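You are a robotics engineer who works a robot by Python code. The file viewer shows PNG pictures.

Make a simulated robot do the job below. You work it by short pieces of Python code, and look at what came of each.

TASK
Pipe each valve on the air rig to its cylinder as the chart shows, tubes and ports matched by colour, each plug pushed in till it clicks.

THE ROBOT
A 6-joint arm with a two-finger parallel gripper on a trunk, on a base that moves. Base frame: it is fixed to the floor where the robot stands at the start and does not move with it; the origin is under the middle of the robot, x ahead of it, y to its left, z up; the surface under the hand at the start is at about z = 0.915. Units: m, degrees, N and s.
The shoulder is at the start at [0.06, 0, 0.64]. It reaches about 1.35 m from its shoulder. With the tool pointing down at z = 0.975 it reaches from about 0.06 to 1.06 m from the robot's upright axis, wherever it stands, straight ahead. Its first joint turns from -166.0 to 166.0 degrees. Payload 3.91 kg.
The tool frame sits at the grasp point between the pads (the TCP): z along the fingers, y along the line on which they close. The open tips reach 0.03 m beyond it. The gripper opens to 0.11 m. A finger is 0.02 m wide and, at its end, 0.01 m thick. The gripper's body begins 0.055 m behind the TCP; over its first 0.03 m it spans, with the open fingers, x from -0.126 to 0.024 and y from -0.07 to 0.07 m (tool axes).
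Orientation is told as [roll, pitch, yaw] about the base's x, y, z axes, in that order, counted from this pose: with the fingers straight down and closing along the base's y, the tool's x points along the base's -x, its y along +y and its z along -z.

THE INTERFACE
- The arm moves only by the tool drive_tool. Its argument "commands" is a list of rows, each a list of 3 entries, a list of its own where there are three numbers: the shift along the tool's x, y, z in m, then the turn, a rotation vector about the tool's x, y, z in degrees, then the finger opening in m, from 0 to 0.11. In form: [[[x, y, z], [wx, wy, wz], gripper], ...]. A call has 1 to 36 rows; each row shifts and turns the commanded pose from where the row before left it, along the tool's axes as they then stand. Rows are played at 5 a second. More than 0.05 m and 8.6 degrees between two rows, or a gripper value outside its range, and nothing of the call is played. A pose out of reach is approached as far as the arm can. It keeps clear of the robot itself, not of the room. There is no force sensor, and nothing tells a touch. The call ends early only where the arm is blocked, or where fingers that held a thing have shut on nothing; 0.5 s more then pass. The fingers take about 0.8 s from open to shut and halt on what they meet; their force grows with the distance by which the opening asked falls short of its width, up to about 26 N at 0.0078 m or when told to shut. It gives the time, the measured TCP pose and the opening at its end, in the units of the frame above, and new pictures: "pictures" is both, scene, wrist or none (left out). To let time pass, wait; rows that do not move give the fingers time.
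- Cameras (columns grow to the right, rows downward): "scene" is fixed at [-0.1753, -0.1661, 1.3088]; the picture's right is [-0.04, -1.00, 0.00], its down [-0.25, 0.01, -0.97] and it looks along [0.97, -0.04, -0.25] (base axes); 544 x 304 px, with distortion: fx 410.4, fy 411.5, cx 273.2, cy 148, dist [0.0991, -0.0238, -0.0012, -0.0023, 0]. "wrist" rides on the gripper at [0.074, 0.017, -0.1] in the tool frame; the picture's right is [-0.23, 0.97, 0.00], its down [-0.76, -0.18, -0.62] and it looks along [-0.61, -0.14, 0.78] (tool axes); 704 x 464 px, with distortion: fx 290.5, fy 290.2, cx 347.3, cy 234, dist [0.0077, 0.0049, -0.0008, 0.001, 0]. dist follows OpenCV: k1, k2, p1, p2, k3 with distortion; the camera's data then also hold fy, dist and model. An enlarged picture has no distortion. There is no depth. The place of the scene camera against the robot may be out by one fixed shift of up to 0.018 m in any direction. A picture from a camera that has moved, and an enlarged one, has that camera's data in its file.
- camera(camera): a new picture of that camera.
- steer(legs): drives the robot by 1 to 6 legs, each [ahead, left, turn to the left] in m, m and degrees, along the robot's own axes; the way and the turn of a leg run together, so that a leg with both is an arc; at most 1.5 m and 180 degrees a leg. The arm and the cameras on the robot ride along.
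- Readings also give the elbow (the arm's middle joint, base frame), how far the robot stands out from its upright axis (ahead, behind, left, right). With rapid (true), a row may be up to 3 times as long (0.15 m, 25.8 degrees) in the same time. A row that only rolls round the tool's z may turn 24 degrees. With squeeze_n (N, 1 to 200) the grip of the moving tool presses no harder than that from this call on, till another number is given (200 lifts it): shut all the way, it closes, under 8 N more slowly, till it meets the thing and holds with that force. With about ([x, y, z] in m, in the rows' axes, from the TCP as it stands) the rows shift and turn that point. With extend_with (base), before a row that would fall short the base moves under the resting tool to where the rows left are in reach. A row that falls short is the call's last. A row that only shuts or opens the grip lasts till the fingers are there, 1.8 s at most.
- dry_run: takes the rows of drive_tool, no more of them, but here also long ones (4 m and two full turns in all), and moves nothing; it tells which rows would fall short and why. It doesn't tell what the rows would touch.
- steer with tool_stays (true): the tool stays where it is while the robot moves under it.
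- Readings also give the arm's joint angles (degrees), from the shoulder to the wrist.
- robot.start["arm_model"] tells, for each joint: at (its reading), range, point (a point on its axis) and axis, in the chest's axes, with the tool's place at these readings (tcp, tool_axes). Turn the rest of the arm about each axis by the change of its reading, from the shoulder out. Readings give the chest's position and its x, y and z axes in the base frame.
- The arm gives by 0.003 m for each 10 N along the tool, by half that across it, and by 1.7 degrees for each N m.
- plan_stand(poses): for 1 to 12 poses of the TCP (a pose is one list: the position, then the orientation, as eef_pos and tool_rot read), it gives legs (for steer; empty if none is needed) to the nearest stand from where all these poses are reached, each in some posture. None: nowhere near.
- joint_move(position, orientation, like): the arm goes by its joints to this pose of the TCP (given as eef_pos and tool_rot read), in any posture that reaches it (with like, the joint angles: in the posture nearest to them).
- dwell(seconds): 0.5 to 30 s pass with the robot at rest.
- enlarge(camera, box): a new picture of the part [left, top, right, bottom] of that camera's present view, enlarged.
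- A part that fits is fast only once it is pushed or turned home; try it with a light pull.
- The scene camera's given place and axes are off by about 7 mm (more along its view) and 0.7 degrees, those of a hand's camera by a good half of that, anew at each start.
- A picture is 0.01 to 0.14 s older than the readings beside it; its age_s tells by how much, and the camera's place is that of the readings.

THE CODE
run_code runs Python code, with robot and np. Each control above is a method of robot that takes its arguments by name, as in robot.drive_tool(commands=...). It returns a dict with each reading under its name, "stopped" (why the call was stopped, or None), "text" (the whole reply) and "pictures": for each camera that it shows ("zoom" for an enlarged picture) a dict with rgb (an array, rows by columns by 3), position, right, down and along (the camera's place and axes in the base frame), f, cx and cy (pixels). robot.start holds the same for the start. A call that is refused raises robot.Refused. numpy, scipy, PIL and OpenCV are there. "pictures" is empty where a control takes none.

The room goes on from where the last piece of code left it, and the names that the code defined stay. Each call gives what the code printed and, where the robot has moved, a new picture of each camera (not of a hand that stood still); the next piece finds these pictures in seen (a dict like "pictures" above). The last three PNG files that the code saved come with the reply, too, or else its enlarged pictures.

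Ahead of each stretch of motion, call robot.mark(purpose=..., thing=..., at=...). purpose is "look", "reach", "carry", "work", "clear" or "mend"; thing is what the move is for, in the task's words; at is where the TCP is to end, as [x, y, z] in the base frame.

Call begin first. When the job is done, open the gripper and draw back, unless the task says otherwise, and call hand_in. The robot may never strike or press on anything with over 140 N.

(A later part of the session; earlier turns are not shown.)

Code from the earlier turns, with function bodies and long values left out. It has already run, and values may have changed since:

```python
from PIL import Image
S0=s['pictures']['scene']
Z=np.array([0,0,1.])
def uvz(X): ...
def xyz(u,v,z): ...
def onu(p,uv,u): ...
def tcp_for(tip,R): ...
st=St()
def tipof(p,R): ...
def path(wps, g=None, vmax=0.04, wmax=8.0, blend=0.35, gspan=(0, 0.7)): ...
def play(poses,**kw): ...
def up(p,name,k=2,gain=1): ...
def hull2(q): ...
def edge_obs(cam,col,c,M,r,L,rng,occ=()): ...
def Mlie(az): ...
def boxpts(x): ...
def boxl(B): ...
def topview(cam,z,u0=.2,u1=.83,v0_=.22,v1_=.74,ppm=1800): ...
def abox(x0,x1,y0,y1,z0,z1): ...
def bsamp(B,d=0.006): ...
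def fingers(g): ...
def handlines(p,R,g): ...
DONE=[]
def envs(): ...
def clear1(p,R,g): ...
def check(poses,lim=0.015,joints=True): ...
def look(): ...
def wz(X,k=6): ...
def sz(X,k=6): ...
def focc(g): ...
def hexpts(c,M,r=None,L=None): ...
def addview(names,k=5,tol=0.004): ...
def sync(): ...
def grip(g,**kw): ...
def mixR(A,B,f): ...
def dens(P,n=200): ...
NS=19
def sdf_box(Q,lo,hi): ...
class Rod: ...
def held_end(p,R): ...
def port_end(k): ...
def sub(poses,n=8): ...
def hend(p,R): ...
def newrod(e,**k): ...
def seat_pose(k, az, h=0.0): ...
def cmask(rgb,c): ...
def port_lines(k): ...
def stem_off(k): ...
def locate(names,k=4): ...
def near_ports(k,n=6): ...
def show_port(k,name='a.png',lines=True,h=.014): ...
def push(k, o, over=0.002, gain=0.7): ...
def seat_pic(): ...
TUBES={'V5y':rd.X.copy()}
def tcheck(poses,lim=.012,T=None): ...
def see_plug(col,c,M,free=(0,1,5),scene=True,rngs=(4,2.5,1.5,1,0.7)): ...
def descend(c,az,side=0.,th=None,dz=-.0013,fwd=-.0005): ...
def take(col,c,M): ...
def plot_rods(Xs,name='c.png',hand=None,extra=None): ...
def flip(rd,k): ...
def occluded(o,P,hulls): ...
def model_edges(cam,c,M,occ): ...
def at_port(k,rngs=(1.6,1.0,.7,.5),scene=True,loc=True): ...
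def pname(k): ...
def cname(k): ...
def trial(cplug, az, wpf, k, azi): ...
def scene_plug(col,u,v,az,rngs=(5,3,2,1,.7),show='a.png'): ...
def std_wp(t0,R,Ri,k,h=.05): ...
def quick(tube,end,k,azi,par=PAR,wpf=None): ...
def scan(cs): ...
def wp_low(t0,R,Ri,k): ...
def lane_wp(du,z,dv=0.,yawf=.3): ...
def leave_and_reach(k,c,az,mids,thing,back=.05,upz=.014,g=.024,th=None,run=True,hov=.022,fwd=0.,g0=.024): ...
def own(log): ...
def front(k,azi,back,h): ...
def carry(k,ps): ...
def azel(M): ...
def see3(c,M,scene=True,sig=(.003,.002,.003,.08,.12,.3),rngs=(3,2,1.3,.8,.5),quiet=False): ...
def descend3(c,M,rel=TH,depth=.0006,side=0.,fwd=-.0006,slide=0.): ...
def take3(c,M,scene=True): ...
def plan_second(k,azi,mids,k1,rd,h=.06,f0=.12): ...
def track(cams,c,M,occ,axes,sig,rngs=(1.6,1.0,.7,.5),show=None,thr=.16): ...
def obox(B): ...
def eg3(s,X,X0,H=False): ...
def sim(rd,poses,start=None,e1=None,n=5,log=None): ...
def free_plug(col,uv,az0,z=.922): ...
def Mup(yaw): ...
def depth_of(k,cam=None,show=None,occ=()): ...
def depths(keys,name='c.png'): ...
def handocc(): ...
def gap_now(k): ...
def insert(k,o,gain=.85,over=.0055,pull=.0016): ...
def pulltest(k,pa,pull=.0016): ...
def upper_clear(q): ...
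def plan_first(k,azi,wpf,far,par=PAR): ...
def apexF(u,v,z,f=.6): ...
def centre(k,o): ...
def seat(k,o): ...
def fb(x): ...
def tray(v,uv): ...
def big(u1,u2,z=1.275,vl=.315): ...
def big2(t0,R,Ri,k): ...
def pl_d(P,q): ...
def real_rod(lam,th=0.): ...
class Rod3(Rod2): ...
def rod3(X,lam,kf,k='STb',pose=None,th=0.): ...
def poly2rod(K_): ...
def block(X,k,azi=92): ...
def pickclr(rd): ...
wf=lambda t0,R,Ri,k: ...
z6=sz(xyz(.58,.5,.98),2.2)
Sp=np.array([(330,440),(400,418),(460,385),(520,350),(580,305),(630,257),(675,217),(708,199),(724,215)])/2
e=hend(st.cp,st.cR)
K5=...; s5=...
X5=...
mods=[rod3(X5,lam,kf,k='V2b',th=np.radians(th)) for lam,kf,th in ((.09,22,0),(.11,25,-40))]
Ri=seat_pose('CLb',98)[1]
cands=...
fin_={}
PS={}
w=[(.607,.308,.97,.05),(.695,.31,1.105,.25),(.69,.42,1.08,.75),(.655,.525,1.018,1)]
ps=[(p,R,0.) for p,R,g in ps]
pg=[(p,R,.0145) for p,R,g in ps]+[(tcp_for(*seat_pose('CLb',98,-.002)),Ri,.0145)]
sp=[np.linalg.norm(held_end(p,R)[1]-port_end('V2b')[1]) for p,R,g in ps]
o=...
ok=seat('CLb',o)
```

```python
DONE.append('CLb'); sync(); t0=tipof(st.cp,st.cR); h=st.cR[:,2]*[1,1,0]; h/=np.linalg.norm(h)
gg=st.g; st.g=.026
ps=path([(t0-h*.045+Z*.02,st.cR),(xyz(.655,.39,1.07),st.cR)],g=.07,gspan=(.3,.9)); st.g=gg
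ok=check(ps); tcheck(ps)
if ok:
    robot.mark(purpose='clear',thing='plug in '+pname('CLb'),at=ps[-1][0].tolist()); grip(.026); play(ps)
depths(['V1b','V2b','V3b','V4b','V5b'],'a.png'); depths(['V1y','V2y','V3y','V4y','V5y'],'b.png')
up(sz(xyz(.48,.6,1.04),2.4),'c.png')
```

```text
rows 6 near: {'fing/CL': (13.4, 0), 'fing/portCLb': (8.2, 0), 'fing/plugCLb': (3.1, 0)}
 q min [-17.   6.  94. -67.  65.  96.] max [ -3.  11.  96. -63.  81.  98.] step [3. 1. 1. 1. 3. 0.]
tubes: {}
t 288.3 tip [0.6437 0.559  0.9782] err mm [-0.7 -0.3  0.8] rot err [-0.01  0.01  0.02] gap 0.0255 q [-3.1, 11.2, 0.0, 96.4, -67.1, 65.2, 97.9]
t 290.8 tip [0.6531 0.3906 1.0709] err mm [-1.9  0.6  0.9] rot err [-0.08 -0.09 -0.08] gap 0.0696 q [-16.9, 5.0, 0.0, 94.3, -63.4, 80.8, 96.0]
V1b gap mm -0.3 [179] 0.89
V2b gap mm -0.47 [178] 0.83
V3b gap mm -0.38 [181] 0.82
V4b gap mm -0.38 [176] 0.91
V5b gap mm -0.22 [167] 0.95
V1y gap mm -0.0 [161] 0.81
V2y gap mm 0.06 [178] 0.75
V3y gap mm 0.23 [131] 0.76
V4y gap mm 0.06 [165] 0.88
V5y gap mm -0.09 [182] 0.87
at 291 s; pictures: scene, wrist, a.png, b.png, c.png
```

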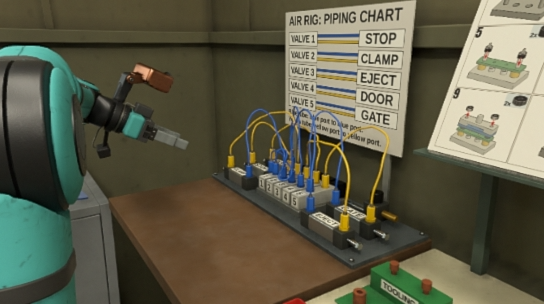

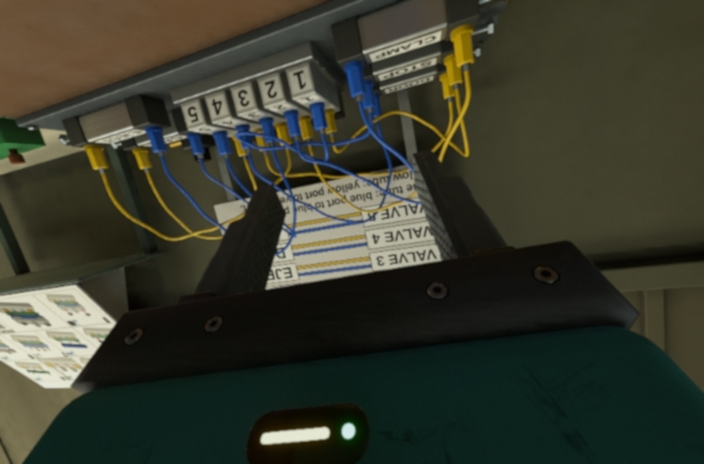

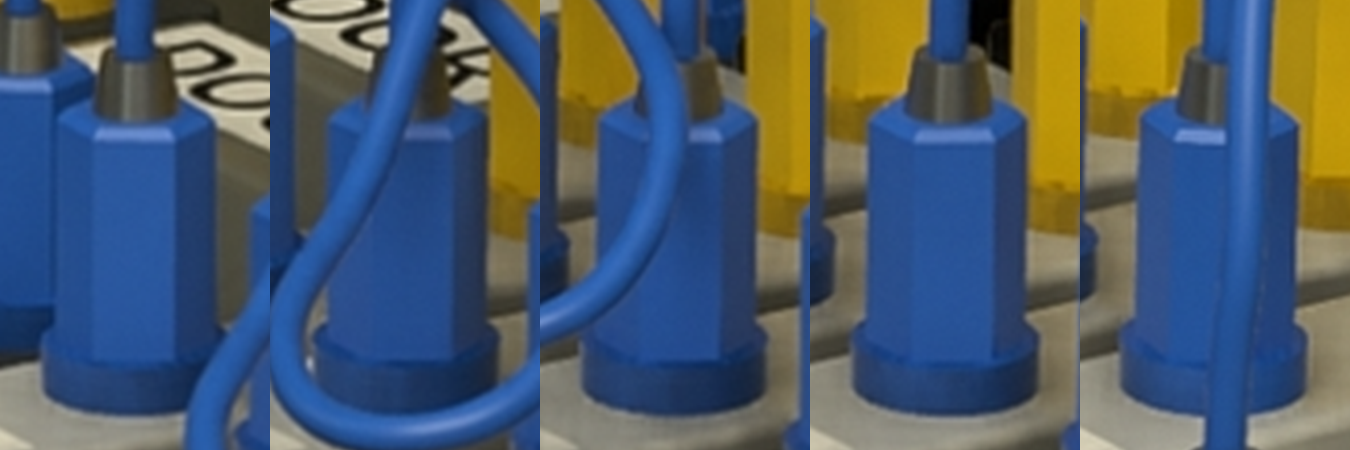

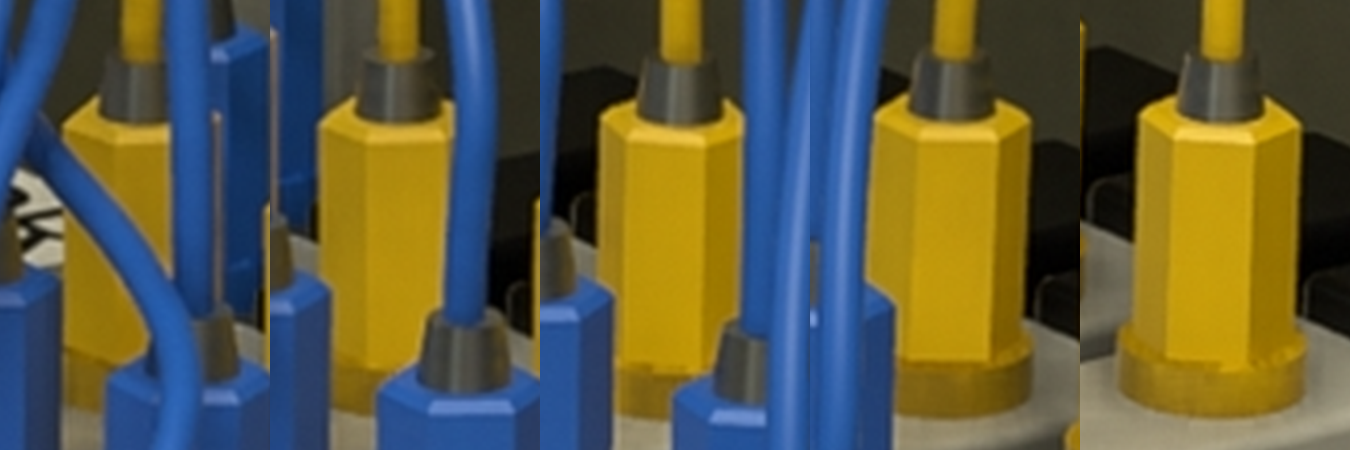

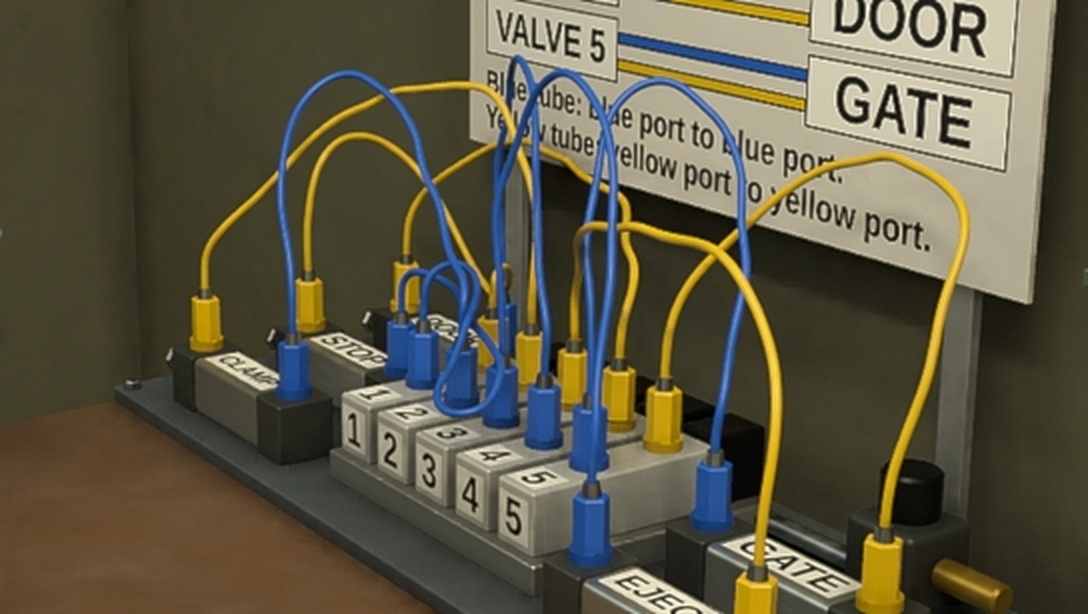

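```python
depths(['STb','CLb','EJb','DOb','GAb'],'a.png'); depths(['STy','CLy','EJy','DOy','GAy'],'b.png')
A=np.vstack([np.array(Image.open('a.png')),np.array(Image.open('b.png'))]); Image.fromarray(A).save('a.png')
S=robot.camera(camera='scene')['pictures']['scene']; up(np.vstack([S0['rgb'],S['rgb']]),'b.png',1.8)
look(); z=wz(xyz(.56,.62,1.0),1.6); up(z['rgb'][::-1,::-1],'c.png',1.8)
```

```text
STb gap mm -0.41 [178] 0.83
CLb gap mm -0.33 [169] 0.91
EJb gap mm -0.32 [175] 0.93
DOb gap mm -0.01 [141] 0.79
GAb gap mm -0.2 [175] 0.92
STy gap mm -0.52 [179] 0.87
CLy gap mm -0.38 [177] 0.88
EJy gap mm -0.22 [173] 0.94
DOy gap mm -0.3 [153] 0.82
GAy gap mm -0.07 [162] 0.92
at 291 s; pictures: a.png, b.png, c.png
```

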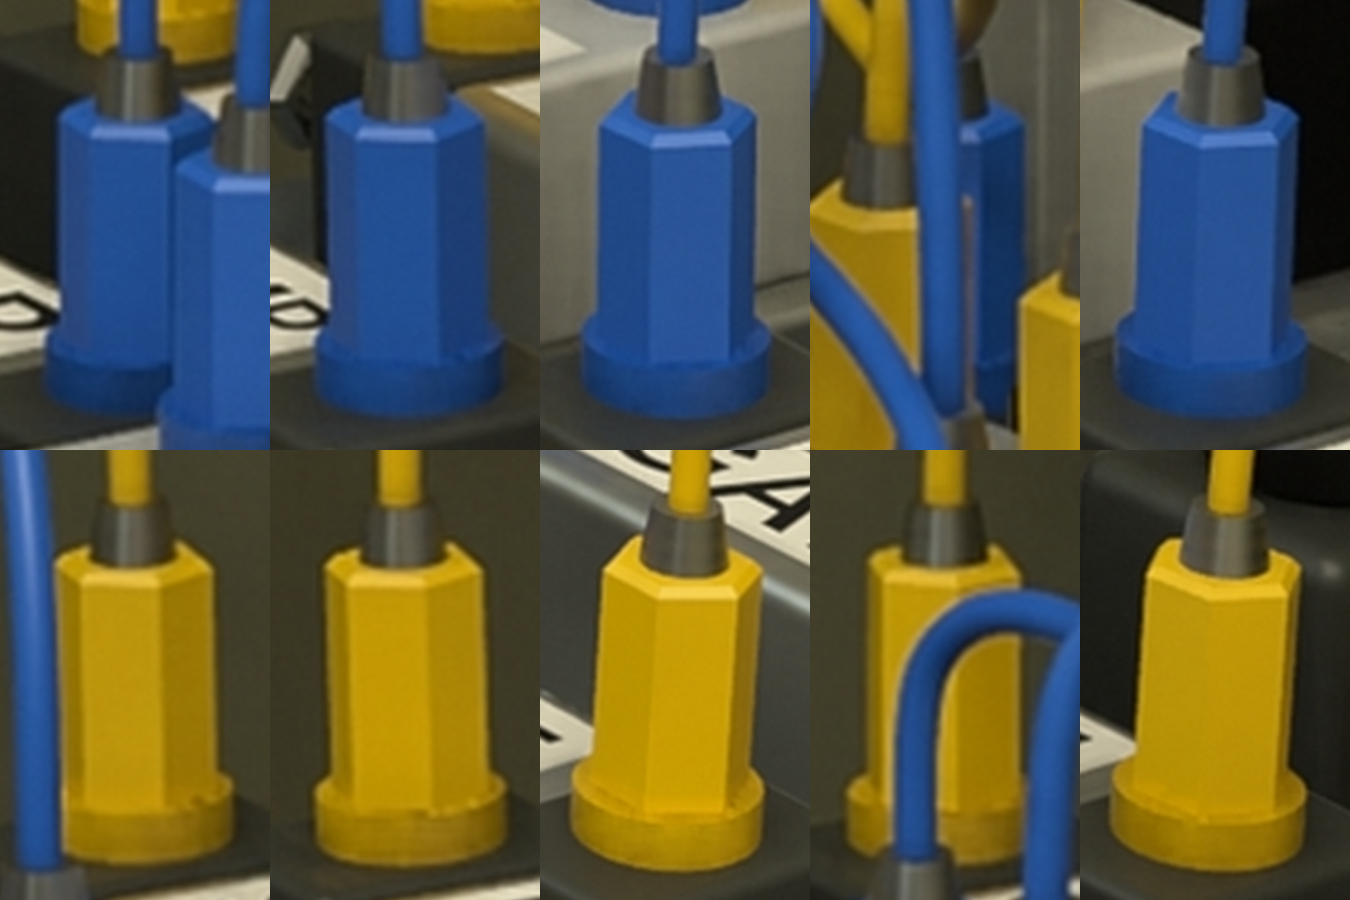

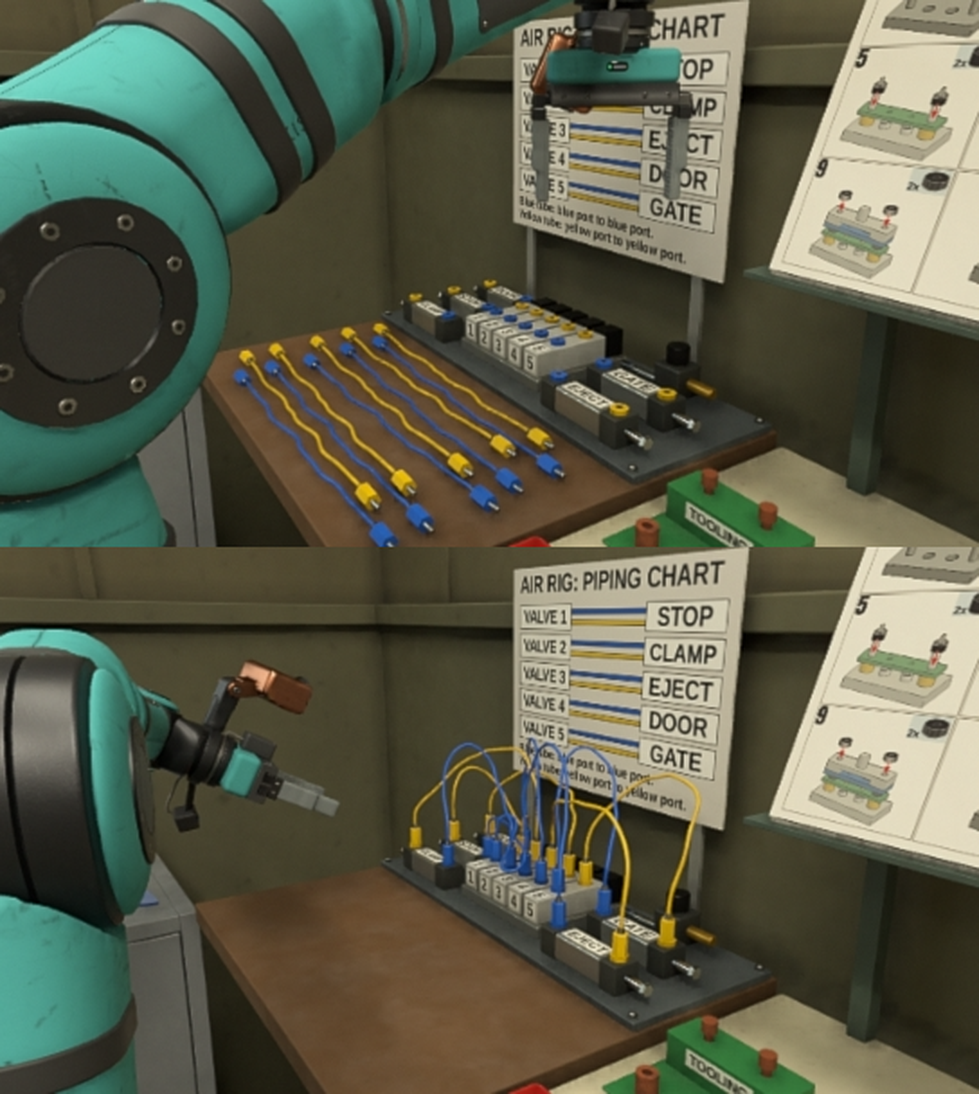

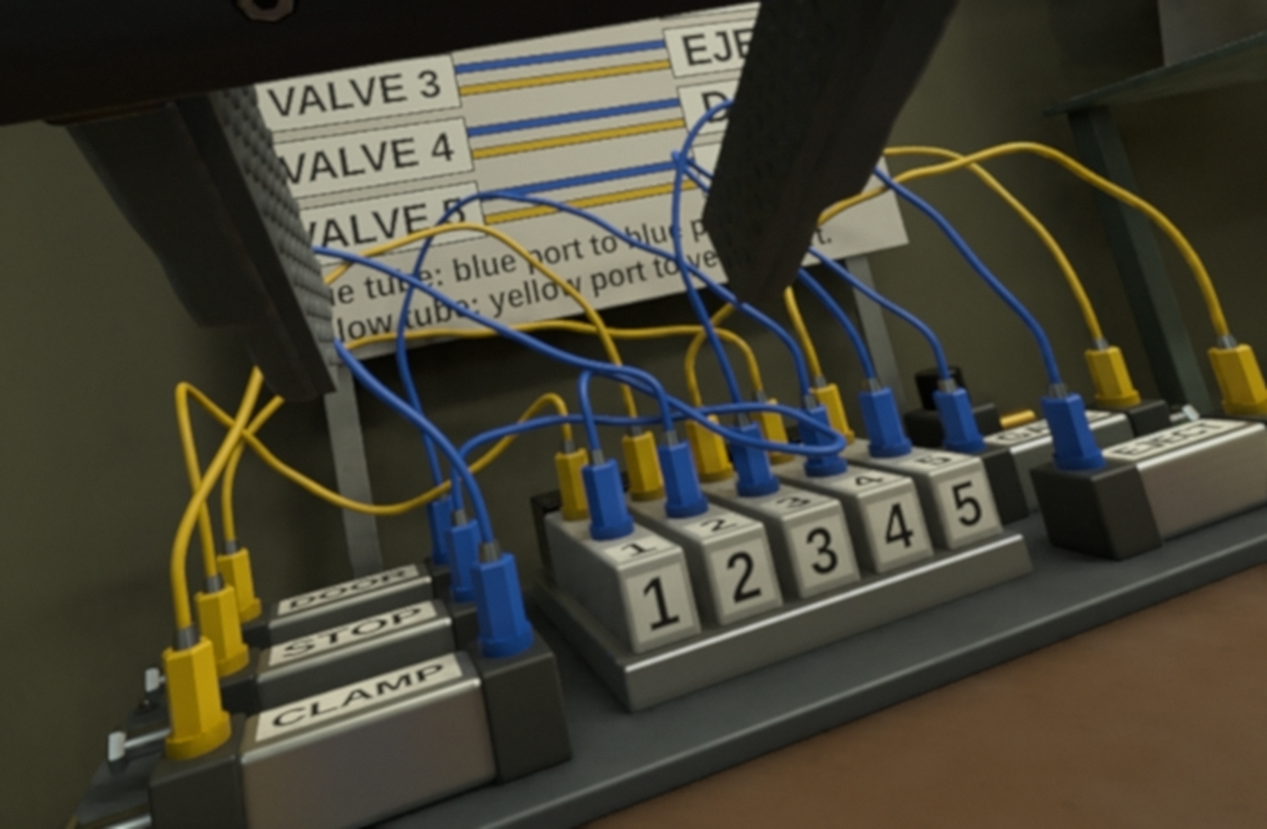

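Request:
hand_in()

```text
Handed in.
```

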